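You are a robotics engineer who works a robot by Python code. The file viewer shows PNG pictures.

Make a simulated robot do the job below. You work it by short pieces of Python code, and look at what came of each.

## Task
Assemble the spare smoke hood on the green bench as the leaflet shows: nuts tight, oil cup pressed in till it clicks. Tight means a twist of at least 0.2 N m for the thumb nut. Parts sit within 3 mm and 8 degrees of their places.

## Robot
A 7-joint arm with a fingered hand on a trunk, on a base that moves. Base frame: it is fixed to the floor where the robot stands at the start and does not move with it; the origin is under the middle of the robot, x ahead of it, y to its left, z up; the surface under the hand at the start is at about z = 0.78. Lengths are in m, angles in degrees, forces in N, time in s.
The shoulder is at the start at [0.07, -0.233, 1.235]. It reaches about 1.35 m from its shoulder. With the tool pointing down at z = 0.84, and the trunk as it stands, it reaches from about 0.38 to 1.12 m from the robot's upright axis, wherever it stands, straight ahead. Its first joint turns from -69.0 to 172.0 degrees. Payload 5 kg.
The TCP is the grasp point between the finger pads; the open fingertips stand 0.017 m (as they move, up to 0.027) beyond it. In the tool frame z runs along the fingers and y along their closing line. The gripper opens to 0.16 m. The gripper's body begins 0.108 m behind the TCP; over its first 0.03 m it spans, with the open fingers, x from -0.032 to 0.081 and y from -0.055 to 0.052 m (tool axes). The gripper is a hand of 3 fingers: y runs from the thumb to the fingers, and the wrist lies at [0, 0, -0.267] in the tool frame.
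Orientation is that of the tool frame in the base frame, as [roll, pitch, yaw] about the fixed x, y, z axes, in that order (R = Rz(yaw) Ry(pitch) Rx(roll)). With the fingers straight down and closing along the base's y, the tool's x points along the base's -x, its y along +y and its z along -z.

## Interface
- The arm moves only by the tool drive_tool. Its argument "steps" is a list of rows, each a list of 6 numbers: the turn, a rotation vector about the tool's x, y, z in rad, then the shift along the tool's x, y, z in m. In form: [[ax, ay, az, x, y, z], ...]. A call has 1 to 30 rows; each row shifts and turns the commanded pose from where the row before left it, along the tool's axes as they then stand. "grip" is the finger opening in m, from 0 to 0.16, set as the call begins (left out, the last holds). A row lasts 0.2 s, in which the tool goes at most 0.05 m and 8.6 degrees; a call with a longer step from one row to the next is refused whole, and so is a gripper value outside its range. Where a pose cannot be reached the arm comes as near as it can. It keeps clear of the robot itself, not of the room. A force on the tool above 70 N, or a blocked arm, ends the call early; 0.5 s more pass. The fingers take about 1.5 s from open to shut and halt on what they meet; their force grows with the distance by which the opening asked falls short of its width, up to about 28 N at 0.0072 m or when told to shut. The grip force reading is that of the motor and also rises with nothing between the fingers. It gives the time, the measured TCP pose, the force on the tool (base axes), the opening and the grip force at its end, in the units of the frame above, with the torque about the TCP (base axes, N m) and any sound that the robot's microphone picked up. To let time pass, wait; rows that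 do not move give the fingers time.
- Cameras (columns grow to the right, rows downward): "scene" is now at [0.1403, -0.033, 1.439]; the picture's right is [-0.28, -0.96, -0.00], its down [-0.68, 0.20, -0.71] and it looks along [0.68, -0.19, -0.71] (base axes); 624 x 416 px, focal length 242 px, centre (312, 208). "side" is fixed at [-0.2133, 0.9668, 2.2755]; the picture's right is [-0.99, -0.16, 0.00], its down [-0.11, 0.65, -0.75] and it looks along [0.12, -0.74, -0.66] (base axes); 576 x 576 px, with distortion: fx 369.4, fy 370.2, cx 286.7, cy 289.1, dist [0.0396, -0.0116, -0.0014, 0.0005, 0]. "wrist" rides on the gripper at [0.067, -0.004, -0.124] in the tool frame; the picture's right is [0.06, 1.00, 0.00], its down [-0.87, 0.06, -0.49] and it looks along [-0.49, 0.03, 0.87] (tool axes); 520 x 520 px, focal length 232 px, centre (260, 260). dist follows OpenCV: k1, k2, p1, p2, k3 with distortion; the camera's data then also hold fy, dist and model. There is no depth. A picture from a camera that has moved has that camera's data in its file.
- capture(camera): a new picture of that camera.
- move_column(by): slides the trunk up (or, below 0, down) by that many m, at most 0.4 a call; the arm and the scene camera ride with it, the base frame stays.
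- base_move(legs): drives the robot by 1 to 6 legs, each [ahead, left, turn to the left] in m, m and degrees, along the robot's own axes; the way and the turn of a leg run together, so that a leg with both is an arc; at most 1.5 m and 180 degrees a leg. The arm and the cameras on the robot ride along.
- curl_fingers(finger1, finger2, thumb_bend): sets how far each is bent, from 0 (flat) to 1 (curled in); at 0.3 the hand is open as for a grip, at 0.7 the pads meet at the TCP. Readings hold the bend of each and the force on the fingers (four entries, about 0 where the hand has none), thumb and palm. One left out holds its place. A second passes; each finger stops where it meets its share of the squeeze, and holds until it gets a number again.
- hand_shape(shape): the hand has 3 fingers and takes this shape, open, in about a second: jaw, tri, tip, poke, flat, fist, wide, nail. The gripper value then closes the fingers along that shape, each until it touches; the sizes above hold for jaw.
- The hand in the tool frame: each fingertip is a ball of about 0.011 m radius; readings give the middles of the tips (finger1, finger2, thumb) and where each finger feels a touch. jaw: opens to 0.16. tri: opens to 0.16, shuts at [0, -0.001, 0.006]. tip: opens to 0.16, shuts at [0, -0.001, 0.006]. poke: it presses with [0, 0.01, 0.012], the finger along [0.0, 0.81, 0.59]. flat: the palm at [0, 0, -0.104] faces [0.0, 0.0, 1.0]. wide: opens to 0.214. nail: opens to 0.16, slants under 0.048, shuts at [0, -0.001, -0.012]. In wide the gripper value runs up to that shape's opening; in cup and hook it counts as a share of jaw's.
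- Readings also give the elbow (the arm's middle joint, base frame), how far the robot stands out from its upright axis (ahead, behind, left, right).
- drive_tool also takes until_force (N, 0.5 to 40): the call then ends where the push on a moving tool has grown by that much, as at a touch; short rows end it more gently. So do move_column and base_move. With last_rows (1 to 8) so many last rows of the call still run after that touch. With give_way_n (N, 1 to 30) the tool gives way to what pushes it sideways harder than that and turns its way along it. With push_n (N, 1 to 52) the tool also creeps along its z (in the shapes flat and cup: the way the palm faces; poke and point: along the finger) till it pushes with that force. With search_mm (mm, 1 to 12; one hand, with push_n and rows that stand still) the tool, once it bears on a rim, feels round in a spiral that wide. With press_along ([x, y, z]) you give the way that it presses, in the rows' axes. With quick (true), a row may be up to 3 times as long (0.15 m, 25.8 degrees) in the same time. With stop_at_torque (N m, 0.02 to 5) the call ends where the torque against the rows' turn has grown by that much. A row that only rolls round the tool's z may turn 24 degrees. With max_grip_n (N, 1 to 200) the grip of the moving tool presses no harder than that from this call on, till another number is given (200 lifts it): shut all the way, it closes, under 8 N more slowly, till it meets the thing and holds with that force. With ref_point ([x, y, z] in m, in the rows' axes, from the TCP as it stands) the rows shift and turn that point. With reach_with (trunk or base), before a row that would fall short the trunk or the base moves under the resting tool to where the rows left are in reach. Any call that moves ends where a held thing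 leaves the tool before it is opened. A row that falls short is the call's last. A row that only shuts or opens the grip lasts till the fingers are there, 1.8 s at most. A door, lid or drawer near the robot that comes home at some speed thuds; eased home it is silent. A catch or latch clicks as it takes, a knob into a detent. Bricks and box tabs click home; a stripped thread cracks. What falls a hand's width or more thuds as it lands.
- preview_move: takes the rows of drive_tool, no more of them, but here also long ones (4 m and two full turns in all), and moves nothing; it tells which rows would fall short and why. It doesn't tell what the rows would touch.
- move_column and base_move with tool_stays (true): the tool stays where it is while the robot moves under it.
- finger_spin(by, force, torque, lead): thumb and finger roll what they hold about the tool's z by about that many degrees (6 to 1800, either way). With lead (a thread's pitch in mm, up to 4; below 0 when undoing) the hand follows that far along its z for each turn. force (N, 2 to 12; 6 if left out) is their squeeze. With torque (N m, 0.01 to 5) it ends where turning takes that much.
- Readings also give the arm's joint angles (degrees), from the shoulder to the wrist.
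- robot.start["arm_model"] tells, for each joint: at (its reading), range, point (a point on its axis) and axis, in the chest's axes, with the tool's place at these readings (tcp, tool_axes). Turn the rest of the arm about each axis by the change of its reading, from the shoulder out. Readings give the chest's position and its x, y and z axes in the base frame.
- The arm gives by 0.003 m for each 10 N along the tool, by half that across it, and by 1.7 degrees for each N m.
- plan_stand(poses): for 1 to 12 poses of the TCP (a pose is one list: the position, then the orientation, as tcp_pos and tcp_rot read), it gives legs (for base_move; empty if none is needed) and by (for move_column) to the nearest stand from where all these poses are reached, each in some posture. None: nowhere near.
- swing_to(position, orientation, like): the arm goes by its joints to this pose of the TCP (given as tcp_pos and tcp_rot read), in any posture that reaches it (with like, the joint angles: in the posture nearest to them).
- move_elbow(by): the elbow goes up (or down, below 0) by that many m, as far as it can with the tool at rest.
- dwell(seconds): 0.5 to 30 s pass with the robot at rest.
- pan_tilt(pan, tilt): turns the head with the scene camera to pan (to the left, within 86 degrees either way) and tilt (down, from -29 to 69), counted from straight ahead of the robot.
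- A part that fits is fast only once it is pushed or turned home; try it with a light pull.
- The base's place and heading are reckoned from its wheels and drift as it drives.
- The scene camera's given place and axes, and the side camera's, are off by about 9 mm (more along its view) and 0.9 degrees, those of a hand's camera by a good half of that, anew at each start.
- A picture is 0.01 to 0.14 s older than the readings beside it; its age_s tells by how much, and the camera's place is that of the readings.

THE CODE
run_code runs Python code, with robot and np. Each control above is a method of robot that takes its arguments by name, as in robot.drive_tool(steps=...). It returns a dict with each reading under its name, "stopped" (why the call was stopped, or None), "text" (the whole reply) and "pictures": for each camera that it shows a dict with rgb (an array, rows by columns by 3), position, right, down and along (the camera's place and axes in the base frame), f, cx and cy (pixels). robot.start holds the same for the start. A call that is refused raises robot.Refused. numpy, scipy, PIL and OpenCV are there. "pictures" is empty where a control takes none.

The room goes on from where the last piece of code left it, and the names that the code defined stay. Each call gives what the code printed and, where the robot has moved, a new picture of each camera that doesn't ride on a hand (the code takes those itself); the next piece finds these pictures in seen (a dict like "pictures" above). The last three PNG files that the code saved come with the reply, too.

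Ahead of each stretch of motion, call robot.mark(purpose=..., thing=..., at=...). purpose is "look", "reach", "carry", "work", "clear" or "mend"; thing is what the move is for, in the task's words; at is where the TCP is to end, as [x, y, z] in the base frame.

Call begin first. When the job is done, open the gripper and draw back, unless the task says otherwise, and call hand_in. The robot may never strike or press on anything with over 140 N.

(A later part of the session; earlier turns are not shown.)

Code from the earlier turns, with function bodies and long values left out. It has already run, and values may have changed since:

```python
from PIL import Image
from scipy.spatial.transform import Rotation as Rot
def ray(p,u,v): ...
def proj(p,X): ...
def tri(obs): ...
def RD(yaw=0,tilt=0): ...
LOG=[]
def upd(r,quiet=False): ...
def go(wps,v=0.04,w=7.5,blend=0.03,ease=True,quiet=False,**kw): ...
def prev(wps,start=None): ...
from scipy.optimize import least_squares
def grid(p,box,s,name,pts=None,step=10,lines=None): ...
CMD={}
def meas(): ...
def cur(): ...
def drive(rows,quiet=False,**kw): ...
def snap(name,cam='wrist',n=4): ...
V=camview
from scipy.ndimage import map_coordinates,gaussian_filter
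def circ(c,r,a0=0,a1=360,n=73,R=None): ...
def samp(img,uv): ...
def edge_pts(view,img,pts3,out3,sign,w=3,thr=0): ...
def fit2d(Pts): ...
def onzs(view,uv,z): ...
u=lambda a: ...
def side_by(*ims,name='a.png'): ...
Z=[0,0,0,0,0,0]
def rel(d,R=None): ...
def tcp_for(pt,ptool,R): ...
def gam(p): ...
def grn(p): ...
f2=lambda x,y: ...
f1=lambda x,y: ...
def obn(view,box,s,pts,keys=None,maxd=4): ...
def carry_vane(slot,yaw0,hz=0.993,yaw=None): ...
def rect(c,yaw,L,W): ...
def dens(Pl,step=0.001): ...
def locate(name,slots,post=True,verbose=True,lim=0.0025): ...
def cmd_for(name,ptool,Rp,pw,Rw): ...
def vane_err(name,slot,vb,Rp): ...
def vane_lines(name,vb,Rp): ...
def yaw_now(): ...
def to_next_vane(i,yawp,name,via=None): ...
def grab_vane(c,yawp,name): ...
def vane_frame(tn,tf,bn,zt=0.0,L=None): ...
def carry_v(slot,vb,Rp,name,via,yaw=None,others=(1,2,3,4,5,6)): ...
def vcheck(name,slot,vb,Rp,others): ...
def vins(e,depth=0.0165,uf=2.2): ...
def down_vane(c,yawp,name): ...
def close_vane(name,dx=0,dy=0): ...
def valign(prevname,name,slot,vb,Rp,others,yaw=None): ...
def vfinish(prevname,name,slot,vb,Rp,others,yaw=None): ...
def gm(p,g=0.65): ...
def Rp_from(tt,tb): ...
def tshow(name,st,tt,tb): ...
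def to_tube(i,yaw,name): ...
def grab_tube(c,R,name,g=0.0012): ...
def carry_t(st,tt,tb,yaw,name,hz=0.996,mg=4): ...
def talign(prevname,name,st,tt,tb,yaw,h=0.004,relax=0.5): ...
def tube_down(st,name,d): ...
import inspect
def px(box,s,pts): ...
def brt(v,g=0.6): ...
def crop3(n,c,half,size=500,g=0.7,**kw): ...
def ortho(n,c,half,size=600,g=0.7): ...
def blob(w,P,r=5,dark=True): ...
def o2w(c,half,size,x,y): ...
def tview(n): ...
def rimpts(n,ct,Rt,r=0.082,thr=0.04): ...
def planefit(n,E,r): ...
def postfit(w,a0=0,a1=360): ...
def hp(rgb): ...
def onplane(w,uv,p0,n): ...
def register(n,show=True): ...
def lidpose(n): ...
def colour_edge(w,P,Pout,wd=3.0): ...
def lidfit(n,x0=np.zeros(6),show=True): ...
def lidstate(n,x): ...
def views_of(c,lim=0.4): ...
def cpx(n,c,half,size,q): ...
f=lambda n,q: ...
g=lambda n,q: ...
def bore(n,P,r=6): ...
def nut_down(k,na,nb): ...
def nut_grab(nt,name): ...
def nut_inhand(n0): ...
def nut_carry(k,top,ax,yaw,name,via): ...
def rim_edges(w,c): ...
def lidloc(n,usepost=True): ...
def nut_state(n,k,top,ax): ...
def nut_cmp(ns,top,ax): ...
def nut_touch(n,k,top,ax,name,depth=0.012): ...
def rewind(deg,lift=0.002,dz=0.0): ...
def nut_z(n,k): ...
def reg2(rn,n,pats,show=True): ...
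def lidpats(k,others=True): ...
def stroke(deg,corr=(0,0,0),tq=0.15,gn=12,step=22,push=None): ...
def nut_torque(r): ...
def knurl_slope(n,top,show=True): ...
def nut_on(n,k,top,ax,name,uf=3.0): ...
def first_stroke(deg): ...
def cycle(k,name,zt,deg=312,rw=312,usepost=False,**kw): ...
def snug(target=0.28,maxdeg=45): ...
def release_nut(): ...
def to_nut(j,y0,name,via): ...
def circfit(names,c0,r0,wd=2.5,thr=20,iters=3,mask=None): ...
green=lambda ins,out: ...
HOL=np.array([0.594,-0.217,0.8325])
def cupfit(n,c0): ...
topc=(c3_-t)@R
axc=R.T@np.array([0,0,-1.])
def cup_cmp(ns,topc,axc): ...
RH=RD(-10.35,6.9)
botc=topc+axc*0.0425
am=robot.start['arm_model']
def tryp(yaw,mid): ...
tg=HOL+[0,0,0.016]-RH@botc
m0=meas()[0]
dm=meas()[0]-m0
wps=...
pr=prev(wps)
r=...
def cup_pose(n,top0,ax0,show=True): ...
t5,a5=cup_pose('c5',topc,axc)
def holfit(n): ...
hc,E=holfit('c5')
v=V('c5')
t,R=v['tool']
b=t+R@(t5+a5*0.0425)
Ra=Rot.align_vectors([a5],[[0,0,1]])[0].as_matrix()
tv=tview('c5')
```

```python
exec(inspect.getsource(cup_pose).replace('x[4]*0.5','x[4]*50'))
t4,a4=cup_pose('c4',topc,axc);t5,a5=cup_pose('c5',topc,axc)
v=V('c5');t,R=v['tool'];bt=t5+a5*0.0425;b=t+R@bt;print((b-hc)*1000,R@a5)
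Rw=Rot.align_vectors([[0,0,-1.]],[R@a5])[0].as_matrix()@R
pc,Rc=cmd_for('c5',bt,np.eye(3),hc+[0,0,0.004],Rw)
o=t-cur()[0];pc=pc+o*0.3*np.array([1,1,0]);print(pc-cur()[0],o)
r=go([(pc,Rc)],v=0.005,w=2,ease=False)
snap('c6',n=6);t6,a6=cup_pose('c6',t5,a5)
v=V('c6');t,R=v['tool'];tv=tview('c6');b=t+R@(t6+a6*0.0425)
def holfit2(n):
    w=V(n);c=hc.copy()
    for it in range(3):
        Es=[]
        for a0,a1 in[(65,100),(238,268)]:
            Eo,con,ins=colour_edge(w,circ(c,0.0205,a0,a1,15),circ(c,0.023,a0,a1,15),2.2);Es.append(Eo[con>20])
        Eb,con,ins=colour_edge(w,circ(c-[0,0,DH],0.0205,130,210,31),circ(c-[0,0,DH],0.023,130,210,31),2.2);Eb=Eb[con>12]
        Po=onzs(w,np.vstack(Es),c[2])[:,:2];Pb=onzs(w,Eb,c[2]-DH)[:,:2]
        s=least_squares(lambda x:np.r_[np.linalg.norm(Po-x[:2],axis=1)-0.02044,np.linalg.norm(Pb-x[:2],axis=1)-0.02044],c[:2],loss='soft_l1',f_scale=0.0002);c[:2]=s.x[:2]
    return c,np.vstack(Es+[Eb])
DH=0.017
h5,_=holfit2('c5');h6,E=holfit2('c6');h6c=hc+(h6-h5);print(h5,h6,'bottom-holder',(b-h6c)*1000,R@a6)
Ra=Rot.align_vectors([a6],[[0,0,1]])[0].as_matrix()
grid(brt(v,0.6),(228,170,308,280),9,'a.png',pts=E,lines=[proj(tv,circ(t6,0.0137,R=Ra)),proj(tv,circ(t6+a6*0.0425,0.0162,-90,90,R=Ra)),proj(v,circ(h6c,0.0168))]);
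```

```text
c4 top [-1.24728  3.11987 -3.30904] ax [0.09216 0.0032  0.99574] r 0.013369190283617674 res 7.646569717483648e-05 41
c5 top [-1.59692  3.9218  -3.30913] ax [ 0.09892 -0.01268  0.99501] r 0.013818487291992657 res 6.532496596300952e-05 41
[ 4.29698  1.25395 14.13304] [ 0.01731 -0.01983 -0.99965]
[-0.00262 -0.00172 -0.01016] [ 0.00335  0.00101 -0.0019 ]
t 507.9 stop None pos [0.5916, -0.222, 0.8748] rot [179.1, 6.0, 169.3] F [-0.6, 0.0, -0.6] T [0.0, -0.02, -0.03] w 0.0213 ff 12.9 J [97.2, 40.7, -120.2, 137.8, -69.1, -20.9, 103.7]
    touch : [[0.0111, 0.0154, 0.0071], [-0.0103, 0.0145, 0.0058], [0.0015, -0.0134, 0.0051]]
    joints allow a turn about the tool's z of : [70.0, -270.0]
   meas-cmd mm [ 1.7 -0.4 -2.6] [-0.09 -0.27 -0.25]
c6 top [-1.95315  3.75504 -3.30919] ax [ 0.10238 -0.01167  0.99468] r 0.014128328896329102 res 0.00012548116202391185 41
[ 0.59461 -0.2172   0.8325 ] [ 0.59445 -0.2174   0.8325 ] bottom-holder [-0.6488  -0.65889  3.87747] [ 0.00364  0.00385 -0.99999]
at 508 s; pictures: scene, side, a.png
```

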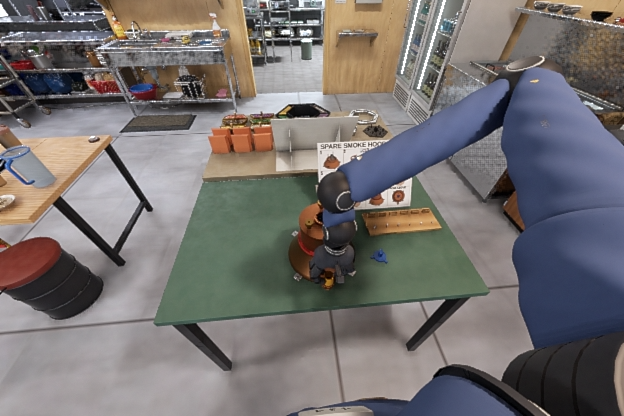

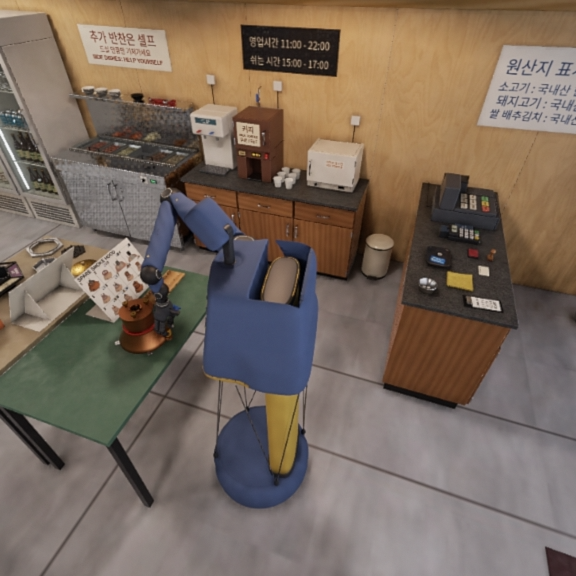

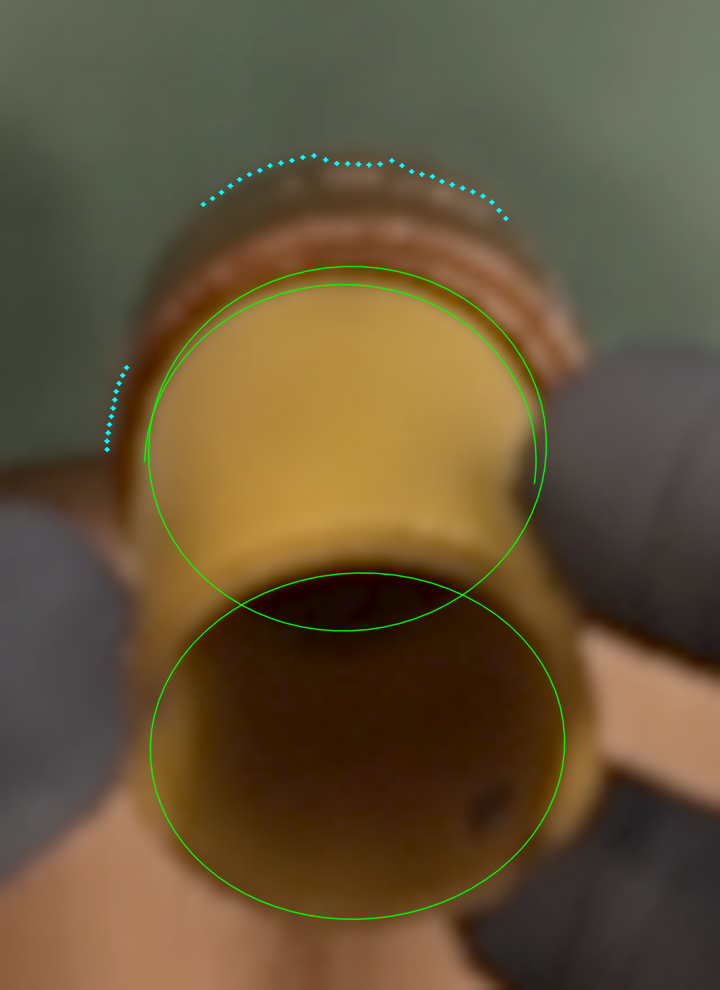

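```python
r=go([rel([0.0008,0.0008,-0.002]),rel([0.0008,0.0008,-0.02])],v=0.002,ease=False,blend=0,until_force=4)
print(r['fingertips'],r['finger forces'],r.get('touch'),[l for l in r['text'].split('\n') if 'sound' in l or 'hear' in l or 'click' in l])
def cup_show(n):
    snap(n,n=6);t6,a6=cup_pose(n,t5,a5);v=V(n);t,R=v['tool'];tv=tview(n);b=t+R@(t6+a6*0.0425)
    print('bottom-holder',(b-hc)*1000,R@a6,'top z',(t+R@t6)[2])
    side_by(grid(brt(v,0.6),(228,170,308,280),8,None,lines=[proj(v,circ(hc,0.0168)),proj(v,circ(hc,0.0205))]),grid(brt(v,0.6),(228,170,308,280),8,None))
cup_show('c7')
```

```text
t 510.6 stop stopped in row 11: the force on the tool changed by as much as was asked; the commanded pose now lies on the row's line, as far along as the tool got pos [0.5933, -0.2211, 0.86] rot [179.2, 6.0, 169.3] F [4.5, -2.1, -0.2] T [0.0, 0.01, 0.0] w 0.0205 ff 13.3 J [95.7, 40.4, -120.5, 136.8, -68.6, -22.4, 103.1]
    touch : [[0.0109, 0.0154, 0.0074], [-0.01, 0.0148, 0.0056], [0.0012, -0.0133, 0.0049]]
    joints allow a turn about the tool's z of : [70.0, -270.0]
    heard : snap
    stopped in row 11 : the force on the tool changed by as much as was asked; the commanded pose now lies on the row's line, as far along as the tool got
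[[0.0148, 0.0213, 0.0071], [-0.0153, 0.0208, 0.007], [-0.0002, -0.0227, 0.0048]] [6.5, 6.0, 0.0, 0.0, 12.6, 0.0] [[0.0109, 0.0154, 0.0074], [-0.01, 0.0148, 0.0056], [0.0012, -0.0133, 0.0049]] ['heard: snap']
c7 top [-2.20521  3.37154 -3.30918] ax [ 0.14839 -0.00835  0.98889] r 0.014587572843335993 res 0.0002877604176527559 24
bottom-holder [ -0.26019   0.67209 -11.41313] [-0.04216  0.01383 -0.99902] top z 0.8635450182583541
at 511 s; pictures: scene, side, a.png
```

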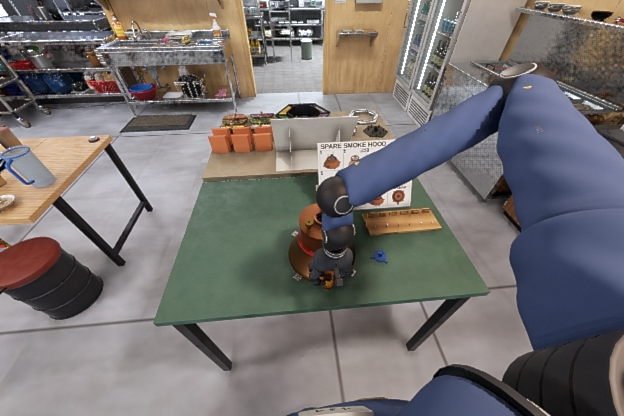

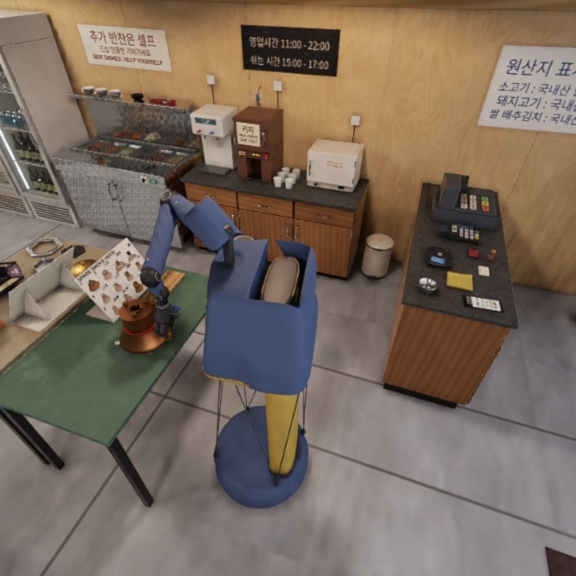

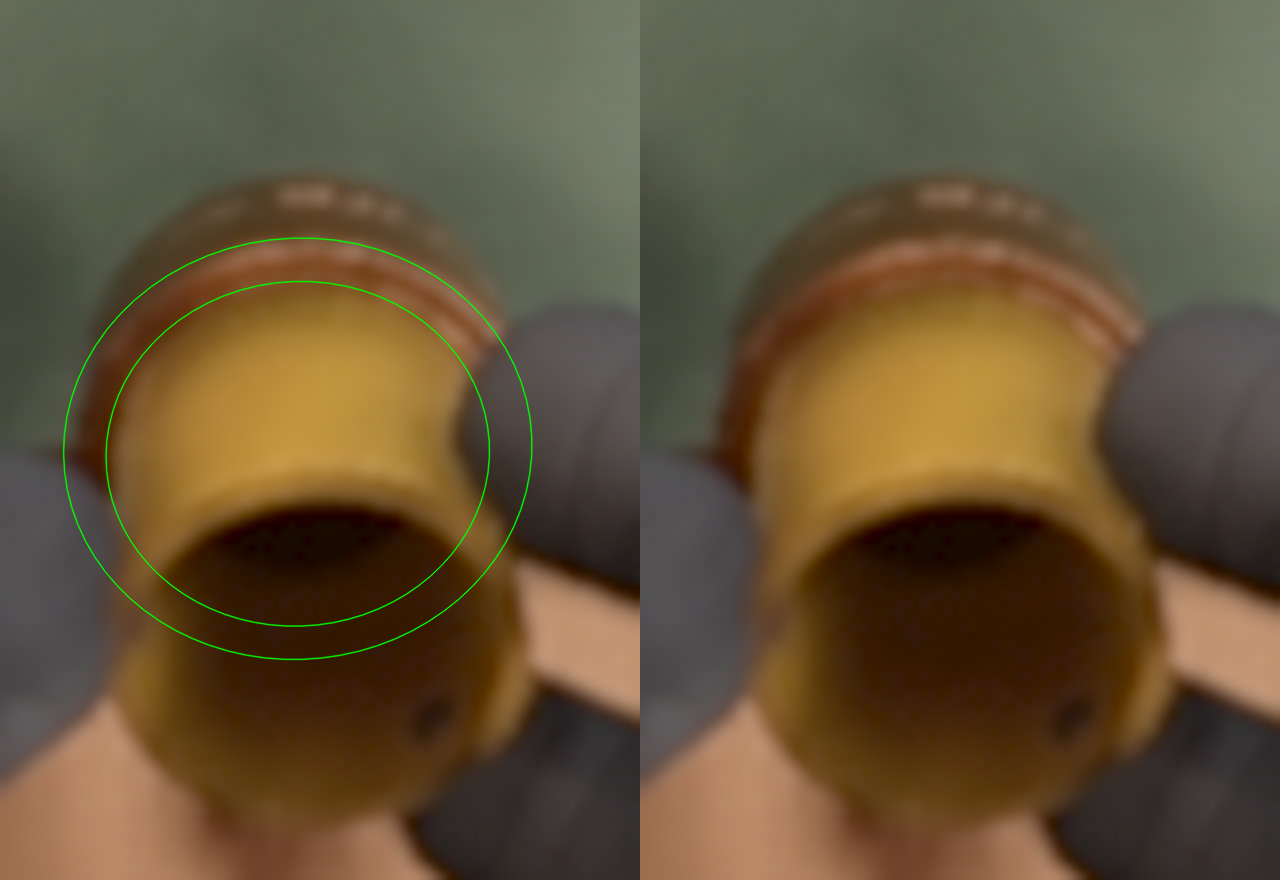

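```python
print([(l['time_s'],l['heard']) for l in LOG if 'heard' in l])
robot.mark(purpose='work',thing='oil cup',at=[0.594,-0.221,0.858])
r=go([rel([0.0007,-0.0003,-0.008])],v=0.0015,ease=False,until_force=14,grip=0.008,max_grip_n=22)
print(r['fingertips'],r['finger forces'],r.get('touch'))
cup_show('c8')
```

```text
[(510.6, 'snap')]
t 512.4 stop stopped in row 6: the force on the tool changed by as much as was asked; the commanded pose now lies on the row's line, as far along as the tool got pos [0.5933, -0.2213, 0.8595] rot [179.0, 6.1, 169.3] F [3.9, 1.0, 1.8] T [0.09, 0.01, 0.02] w 0.0206 ff 22.0 J [95.5, 40.7, -120.4, 136.8, -68.6, -22.5, 102.7]
    touch : [[0.0115, 0.0159, 0.0067], [-0.0097, 0.0146, 0.0066], [0.0007, -0.0132, 0.0036]]
    joints allow a turn about the tool's z of : [70.0, -270.0]
    stopped in row 6 : the force on the tool changed by as much as was asked; the commanded pose now lies on the row's line, as far along as the tool got
[[0.0154, 0.0219, 0.0056], [-0.0156, 0.0206, 0.0076], [0.0008, -0.0206, 0.0048]] [13.1, 11.6, 0.0, 0.0, 21.8, 0.0] [[0.0115, 0.0159, 0.0067], [-0.0097, 0.0146, 0.0066], [0.0007, -0.0132, 0.0036]]
c8 top [-2.31886  3.64774 -3.30919] ax [ 0.14652 -0.02473  0.9889 ] r 0.014454267836646004 res 0.000328377195025379 24
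bottom-holder [ -0.11658  -0.34524 -11.60987] [-0.04163  0.00047 -0.99913] top z 0.8633532735586013
at 512 s; pictures: scene, side, a.png
```

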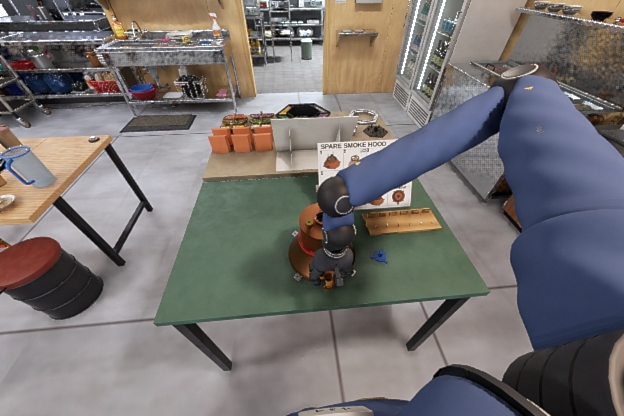

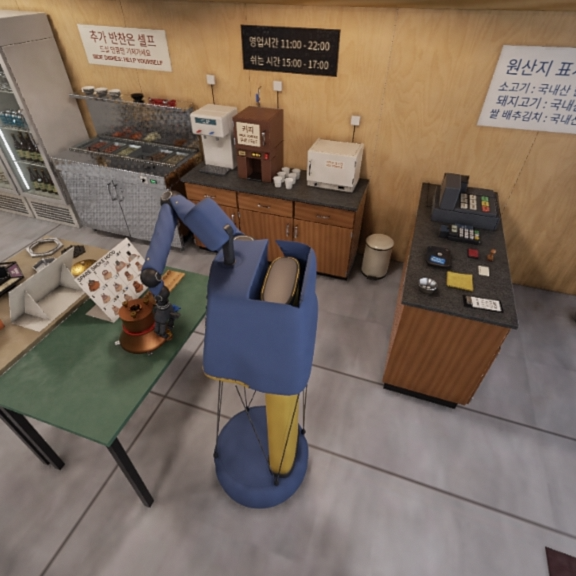

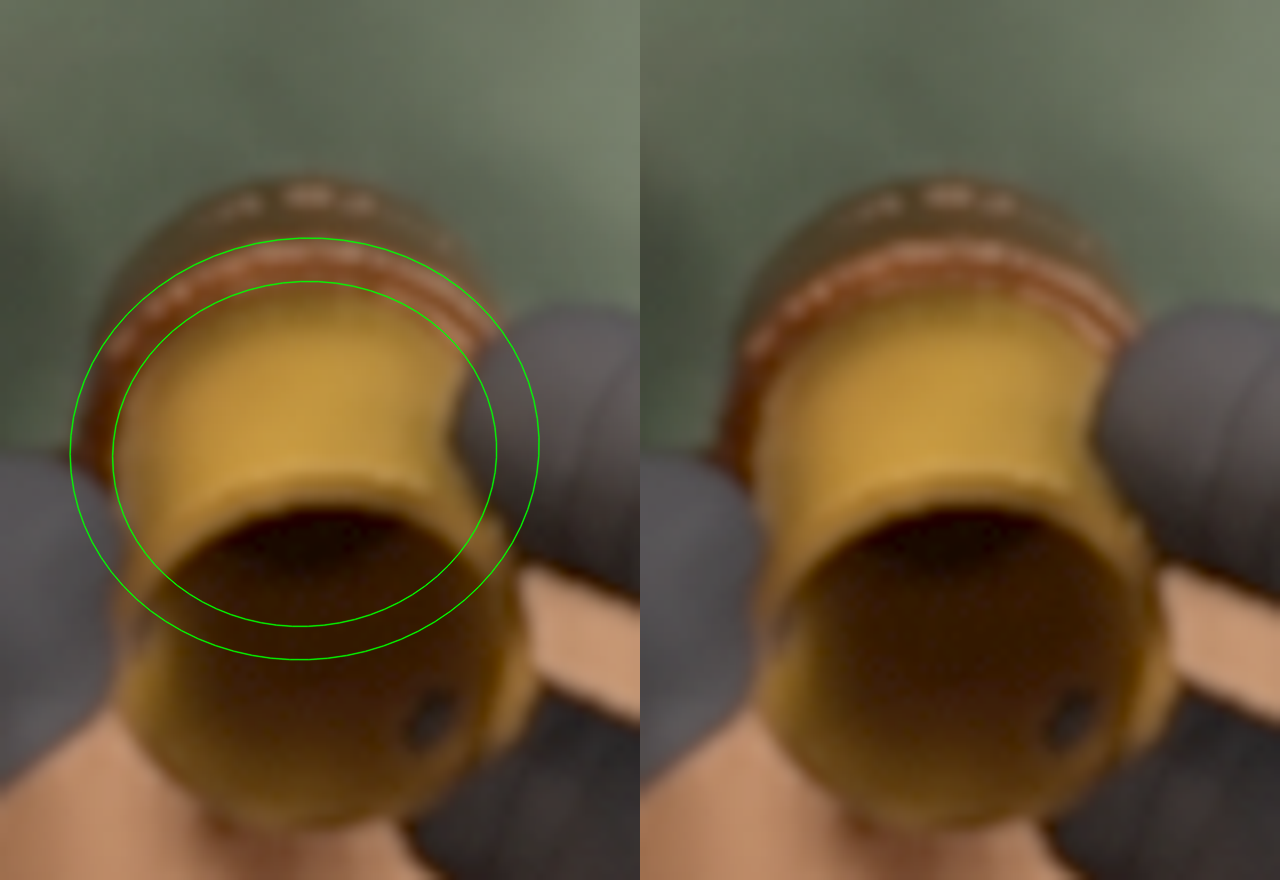

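```python
B=[]
for n in ['b1','v3f','n1k']:
    w=V(n);B.append(np.vstack([crop3(n,hc-[0,0,0.006],0.03,500,g=0.55,lines=[proj(w,circ(hc,0.0165)),proj(w,circ(hc-[0,0,0.012],0.0165)),proj(w,circ(hc-[0,0,0.012],0.0205))])[0][:498,:498],crop3(n,hc-[0,0,0.006],0.03,500,g=0.55)[0][:498,:498]]))
side_by(*B)
R=cur()[1];up=R.T@np.array([0,0,0.002])
r=drive([[0,0,0,*map(float,up)],Z,Z,Z])
```

```text
t 513.3 stop None pos [0.5934, -0.2214, 0.8597] rot [179.0, 6.0, 169.3] F [3.1, 1.2, -0.7] T [0.07, -0.03, 0.01] w 0.0205 ff 21.9 J [95.5, 40.7, -120.3, 136.9, -68.6, -22.5, 102.7]
    mean force : [3.57, 1.62, -1.36]
    touch : [[0.0108, 0.0149, 0.0073], [-0.0105, 0.0154, 0.0058], [0.001, -0.0119, 0.0044]]
    joints allow a turn about the tool's z of : [70.0, -270.0]
   meas-cmd mm [ 0.1 -0.1 -1.8] [0.02 0.1  0.  ]
at 513 s; pictures: scene, side, a.png
```

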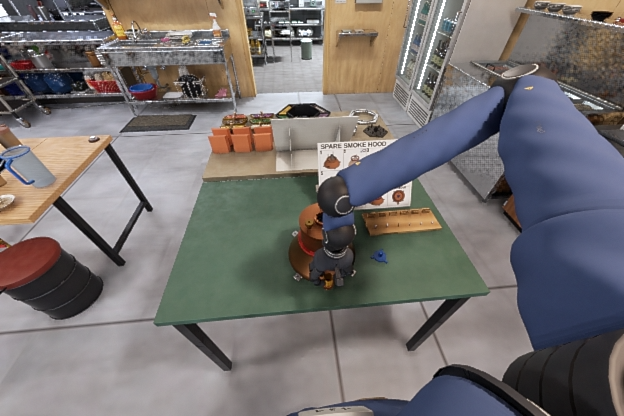

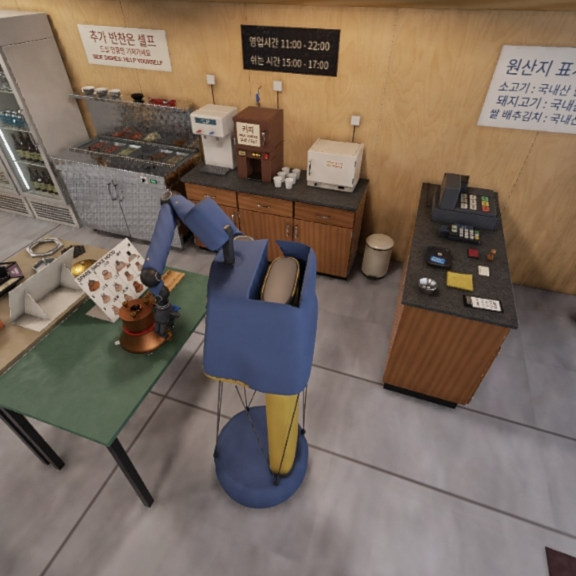

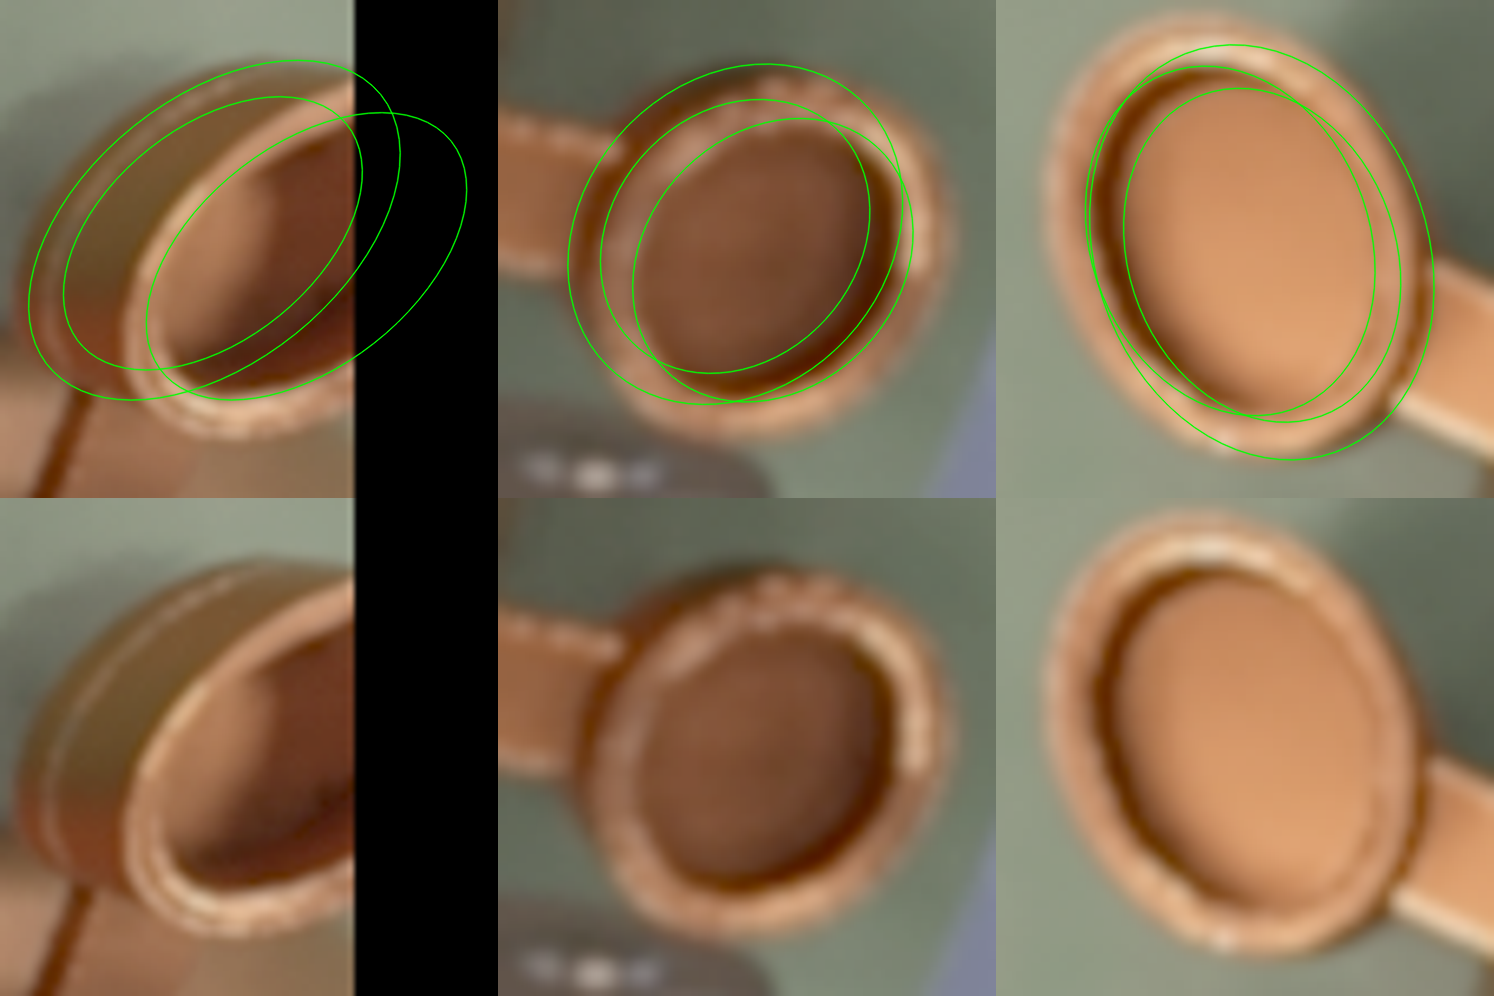

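```python
CB=np.array([0.663,-0.452,0.795])
A=[crop3(n,CB,0.05,390,g=0.7)[0][:388,:388] for n in ['b1','b2','t1a','t1b','ld1','t3a','v1a','b4']]
Image.fromarray(np.vstack([np.hstack(A[:4]),np.hstack(A[4:])])).save('a.png')
A=[ortho(n,[0.663,-0.452,0.79],0.05,388) for n in ['b1','b2','t1a','t1b','ld1','ld5','v1a','b4']]
Image.fromarray(np.vstack([np.hstack(A[:4]),np.hstack(A[4:])])).save('b.png')
```

```text
at 513 s; pictures: a.png, b.png
```

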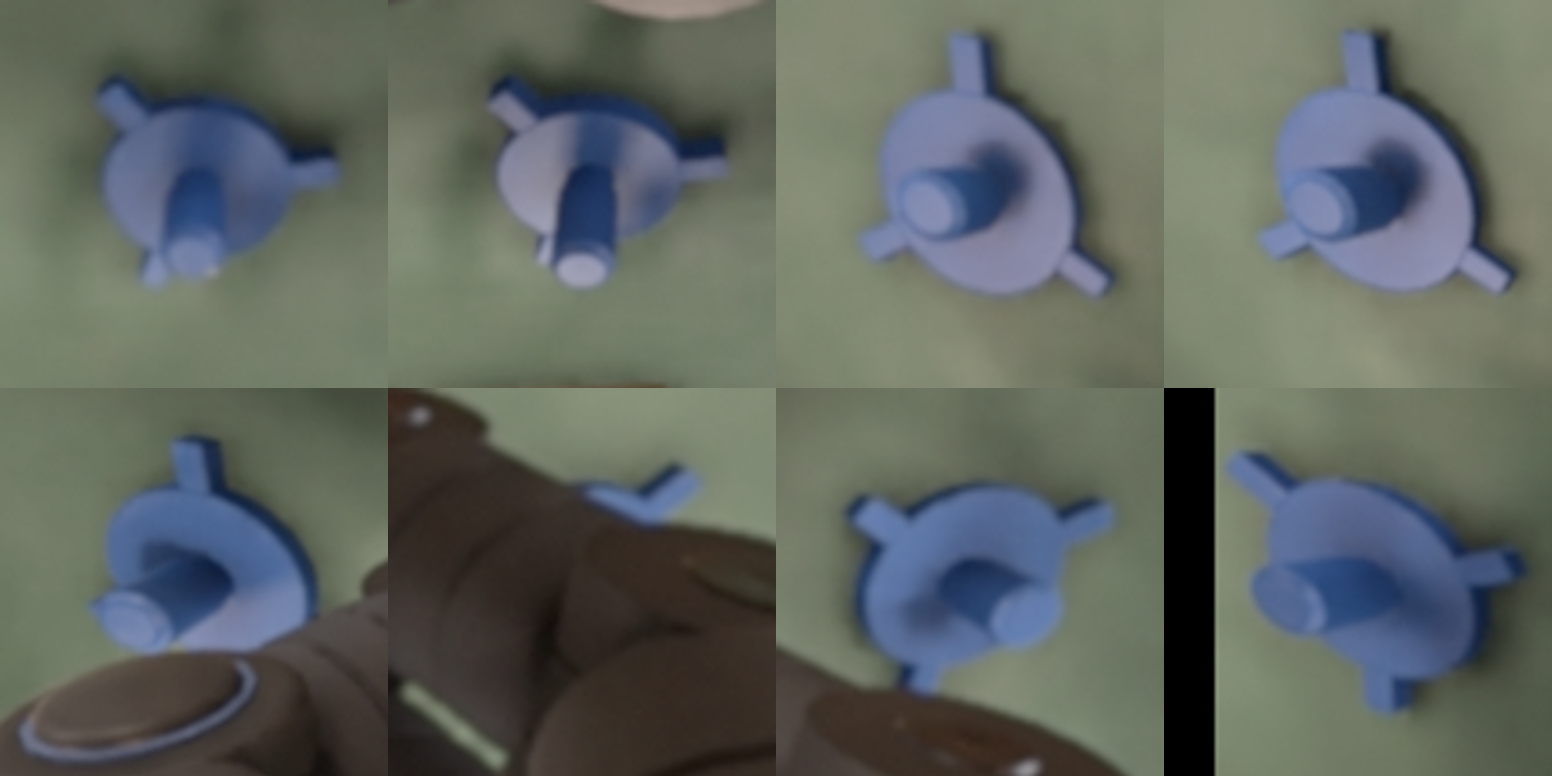

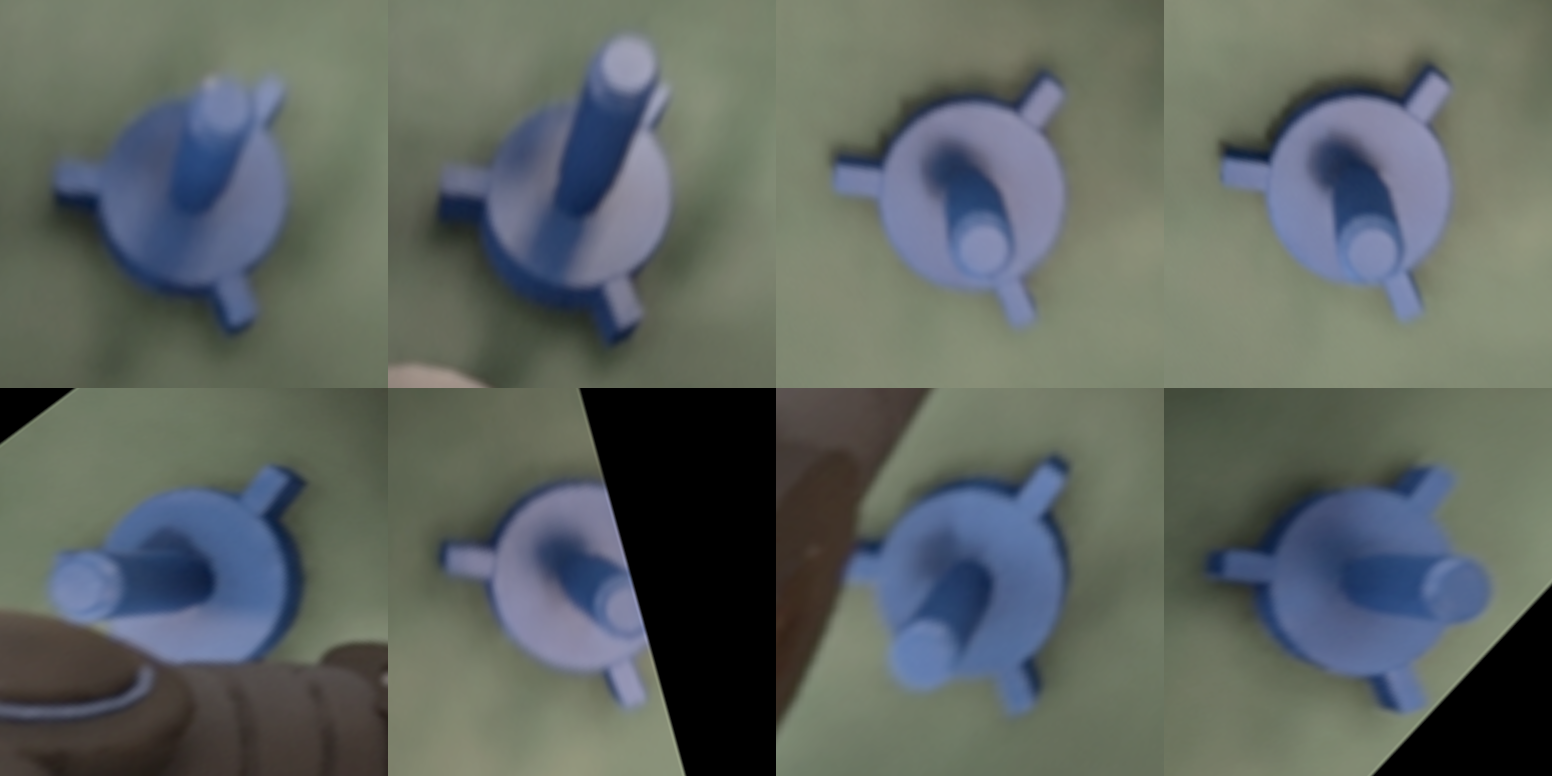

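```python
f=lambda n,q:cpx(n,CB,0.05,390,q)
KN,e=tri([f('b1',(194,254)),f('b2',(580-388,270)),f('t1a',(927-776,206)),f('t1b',(1316-1164,206)),f('ld1',(131,622-388)),f('v1a',(1030-776,618-388)),f('b4',(1284-1164,598-388))]);print('knob top',KN,e)
L1,e=tri([f('b1',(335,172)),f('b2',(724-388,167)),f('t1a',(873-776,248)),f('t1b',(1268-1164,245))]);print(L1,e)
L2,e=tri([f('t1a',(1105-776,288)),f('t1b',(1508-1164,284)),f('b1',(153,285))]);print(L2,e)
def cap_lines(c,az,R=np.eye(3)):
    L=[circ(c,0.0235,R=R),circ(np.array(c)+R@[0,0,0.028],0.008,R=R)]
    for k in range(3):
        d=u(az+120*k);d=np.array([d[0],d[1],0]);n_=np.array([-d[1],d[0],0])
        L.append(np.array(c)+np.array([d*0.0232+n_*0.0035,d*0.036+n_*0.0035,d*0.036-n_*0.0035,d*0.0232-n_*0.0035])@R.T)
    return L
cap0=np.array([KN[0],KN[1],0.789])
A=[crop3(n,CB,0.05,520,g=0.7,lines=[proj(V(n),l) for l in cap_lines(cap0,83.5)])[0][:518,:518] for n in ['b1','b2','t1b','ld1','v1a','b4']]
Image.fromarray(np.vstack([np.hstack(A[:3]),np.hstack(A[3:])])).save('a.png')
```

```text
knob top [ 0.66306 -0.45204  0.81593] [0.0006, 0.0002, 0.0008, 0.0009, 0.0006, 0.0001, 0.0009]
[ 0.64947 -0.43777  0.81354] [0.0232, 0.0249, 0.0245, 0.0233]
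[ 0.69249 -0.4736   0.78943] [0.0011, 0.0009, 0.0004]
at 513 s; pictures: a.png
```

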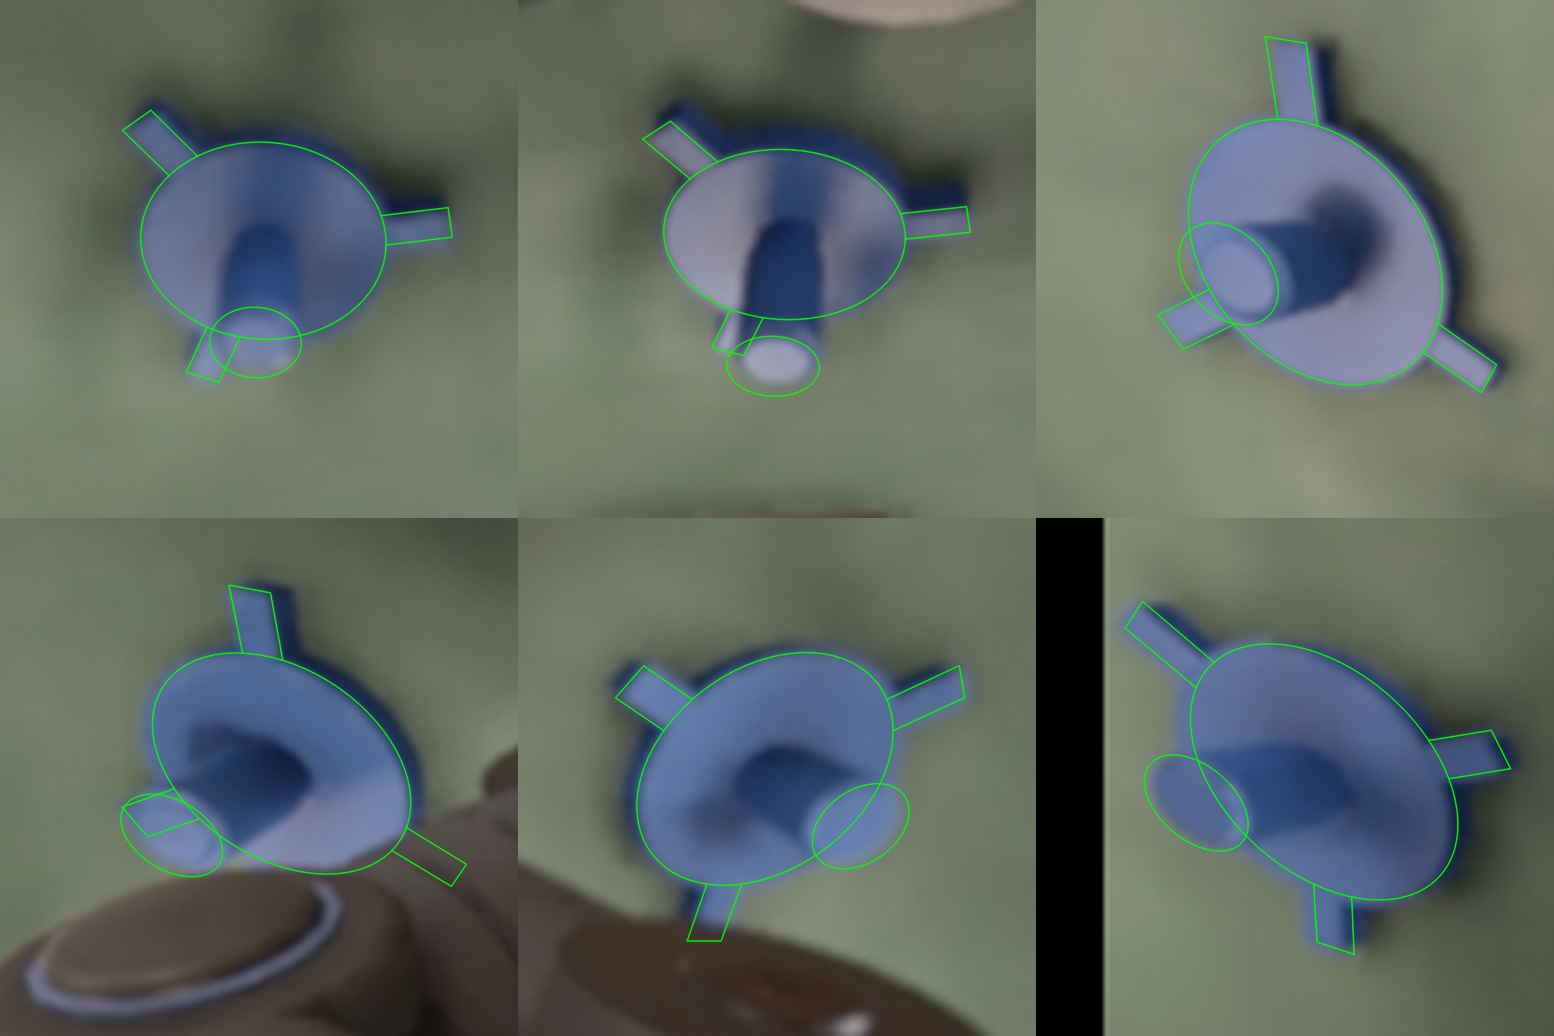

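```python
CAP=np.array([0.6631,-0.452,0.7895]);RB=RD(23.5)
robot.mark(purpose='clear',thing='oil cup',at=[0.59,-0.222,0.905])
drive([Z],grip=0.04)
c=cur()[0];R=cur()[1]
gp=np.array([CAP[0],CAP[1],0.8135])-RB@np.array([0,0.003,0])
robot.mark(purpose='reach',thing='blue cap',at=gp.round(4).tolist())
wps=[(c+[0,0,0.043],R),((0.602,-0.32,0.905),RD(0,4)),((0.652,-0.435,0.885),RD(20,0.5)),(gp+[0,0,0.04],RB)]
go(wps,v=0.036,w=6,blend=0.018,grip=0.036)
p=snap('p1',n=6);v=V('p1');print(v['tool'][0],p['tips'])
grid(brt(v,0.7),(160,130,360,330),5,'a.png',lines=[proj(v,l) for l in cap_lines(CAP,83.5)]);
```

```text
t 514.9 stop None pos [0.5927, -0.2194, 0.8583] rot [179.1, 6.0, 169.3] F [0.4, -0.1, -0.7] T [0.01, 0.01, -0.01] w 0.0406 ff 0.0 J [95.4, 40.5, -120.3, 136.7, -68.7, -22.4, 102.7]
    mean force : [0.6, 0.34, 0.57]
    joints allow a turn about the tool's z of : [70.0, -270.0]
   meas-cmd mm [-0.6  1.9 -3.2] [-0.08  0.12 -0.01]
t 518.2 stop None pos [0.6617, -0.4534, 0.8515] rot [179.7, -0.4, -156.7] F [0.5, 0.6, -0.9] T [0.02, 0.04, 0.01] w 0.0356 ff 0.0 J [99.8, 64.8, -123.2, 120.8, -67.0, -8.5, 29.7]
    joints allow a turn about the tool's z of : [140.0, -200.0]
   meas-cmd mm [-2.6  1.4 -2. ] [ 0.12  0.49 -0.2 ]
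[ 0.66127 -0.45321  0.85245] [[ 0.0155  0.0285  0.007 ]
 [-0.0156  0.0281  0.0063]
 [-0.0011 -0.0301  0.0049]]
at 518 s; pictures: scene, side, a.png
```

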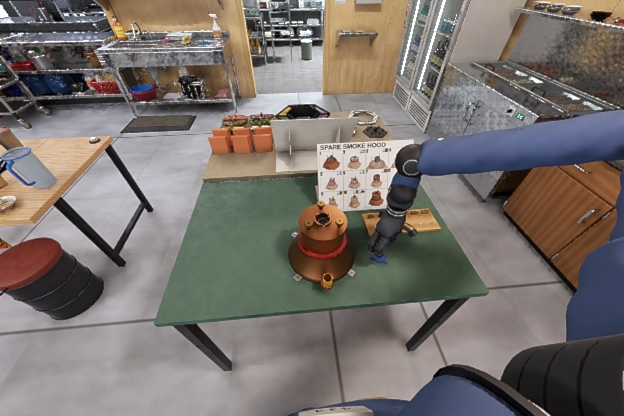

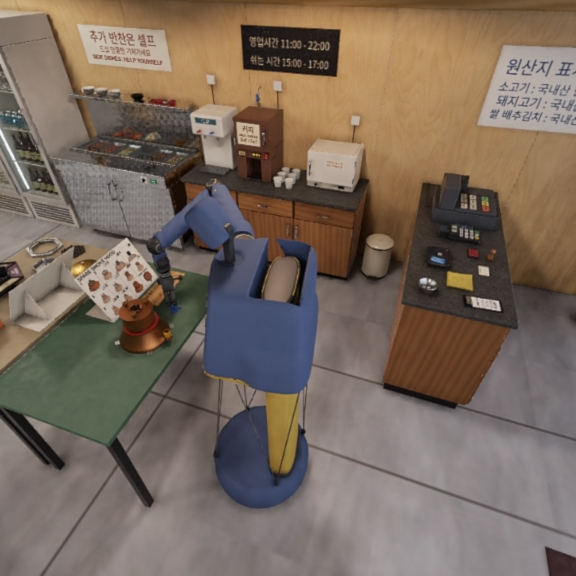

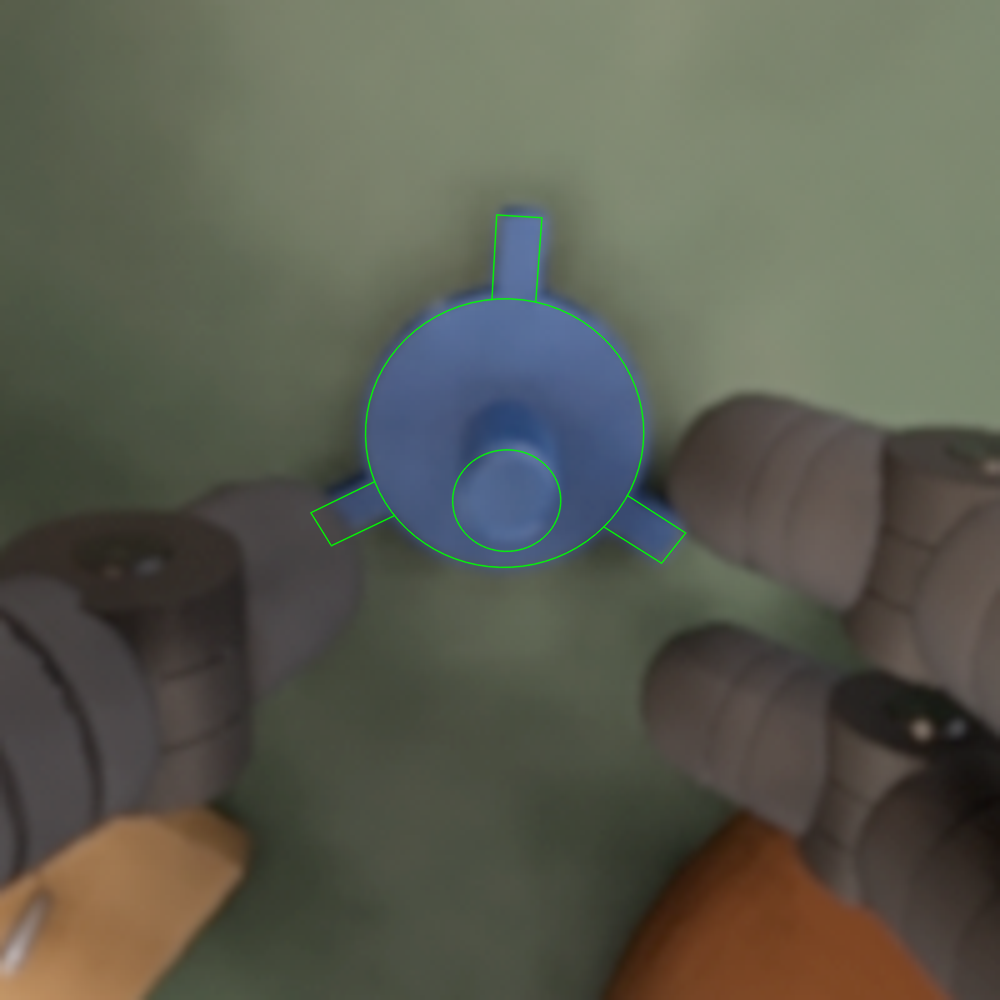

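```python
def knobfit(n,c0):
    w=V(n);a=w['rgb'].astype(float);c=np.array(c0,float)
    for it in range(3):
        E,con,ins=colour_edge(w,circ(c,0.0238,n=91),circ(c,0.026,n=91),2.5)
        uo=proj(w,circ(c,0.027,n=91));out=np.stack([samp(a[...,k],uo) for k in range(3)],-1)
        ok=(con>18)&(ins[:,2]>ins[:,0]*1.25)&(out[:,1]>out[:,2]);x,e=fit2d(onzs(w,E[ok],c[2]));c[:2]=x[:2]
    return c,x[2],ok.sum()
cp,rr,nn=knobfit('p1',CAP);print(cp,rr,nn)
o=V('p1')['tool'][0]-cur()[0]
gp=np.array([cp[0]+0.0006*np.cos(np.radians(23.5)),cp[1]+0.0006*np.sin(np.radians(23.5)),0.8135])-RB@np.array([0,0.004,0])-o*0.5
go([(gp+[0,0,0.016],RB),(gp,RB)],v=0.014,blend=0.006,grip=0.026)
p=snap('p2',n=6);v=V('p2');t,R=v['tool'];cp2,rr,nn=knobfit('p2',cp);print(cp2,rr,nn,'knob in tool',(np.array([*cp2[:2],0.8075])-t)@R*1000,p['tips'])
grid(brt(v,0.7),(190,160,330,300),7,'a.png',lines=[proj(v,l) for l in cap_lines(cp2,83.5)]);
```

```text
[ 0.66271 -0.45176  0.7895 ] 0.023811317728473877 74
t 519.5 stop None pos [0.6661, -0.4543, 0.8124] rot [179.7, -0.4, -156.7] F [0.3, 0.0, -0.3] T [0.01, 0.03, 0.0] w 0.0264 ff 0.0 J [95.7, 63.6, -123.5, 118.2, -63.7, -10.6, 27.9]
    joints allow a turn about the tool's z of : [140.0, -200.0]
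   meas-cmd mm [-0.3  1.7 -1.6] [ 0.12  0.49 -0.2 ]
[ 0.66372 -0.45178  0.7895 ] 0.023928765170199064 52 knob in tool [0.5825  3.22071 5.93842] [[ 0.0149  0.0237  0.007 ]
 [-0.0152  0.0243  0.0074]
 [-0.0001 -0.0253  0.0049]]
at 520 s; pictures: scene, side, a.png
```

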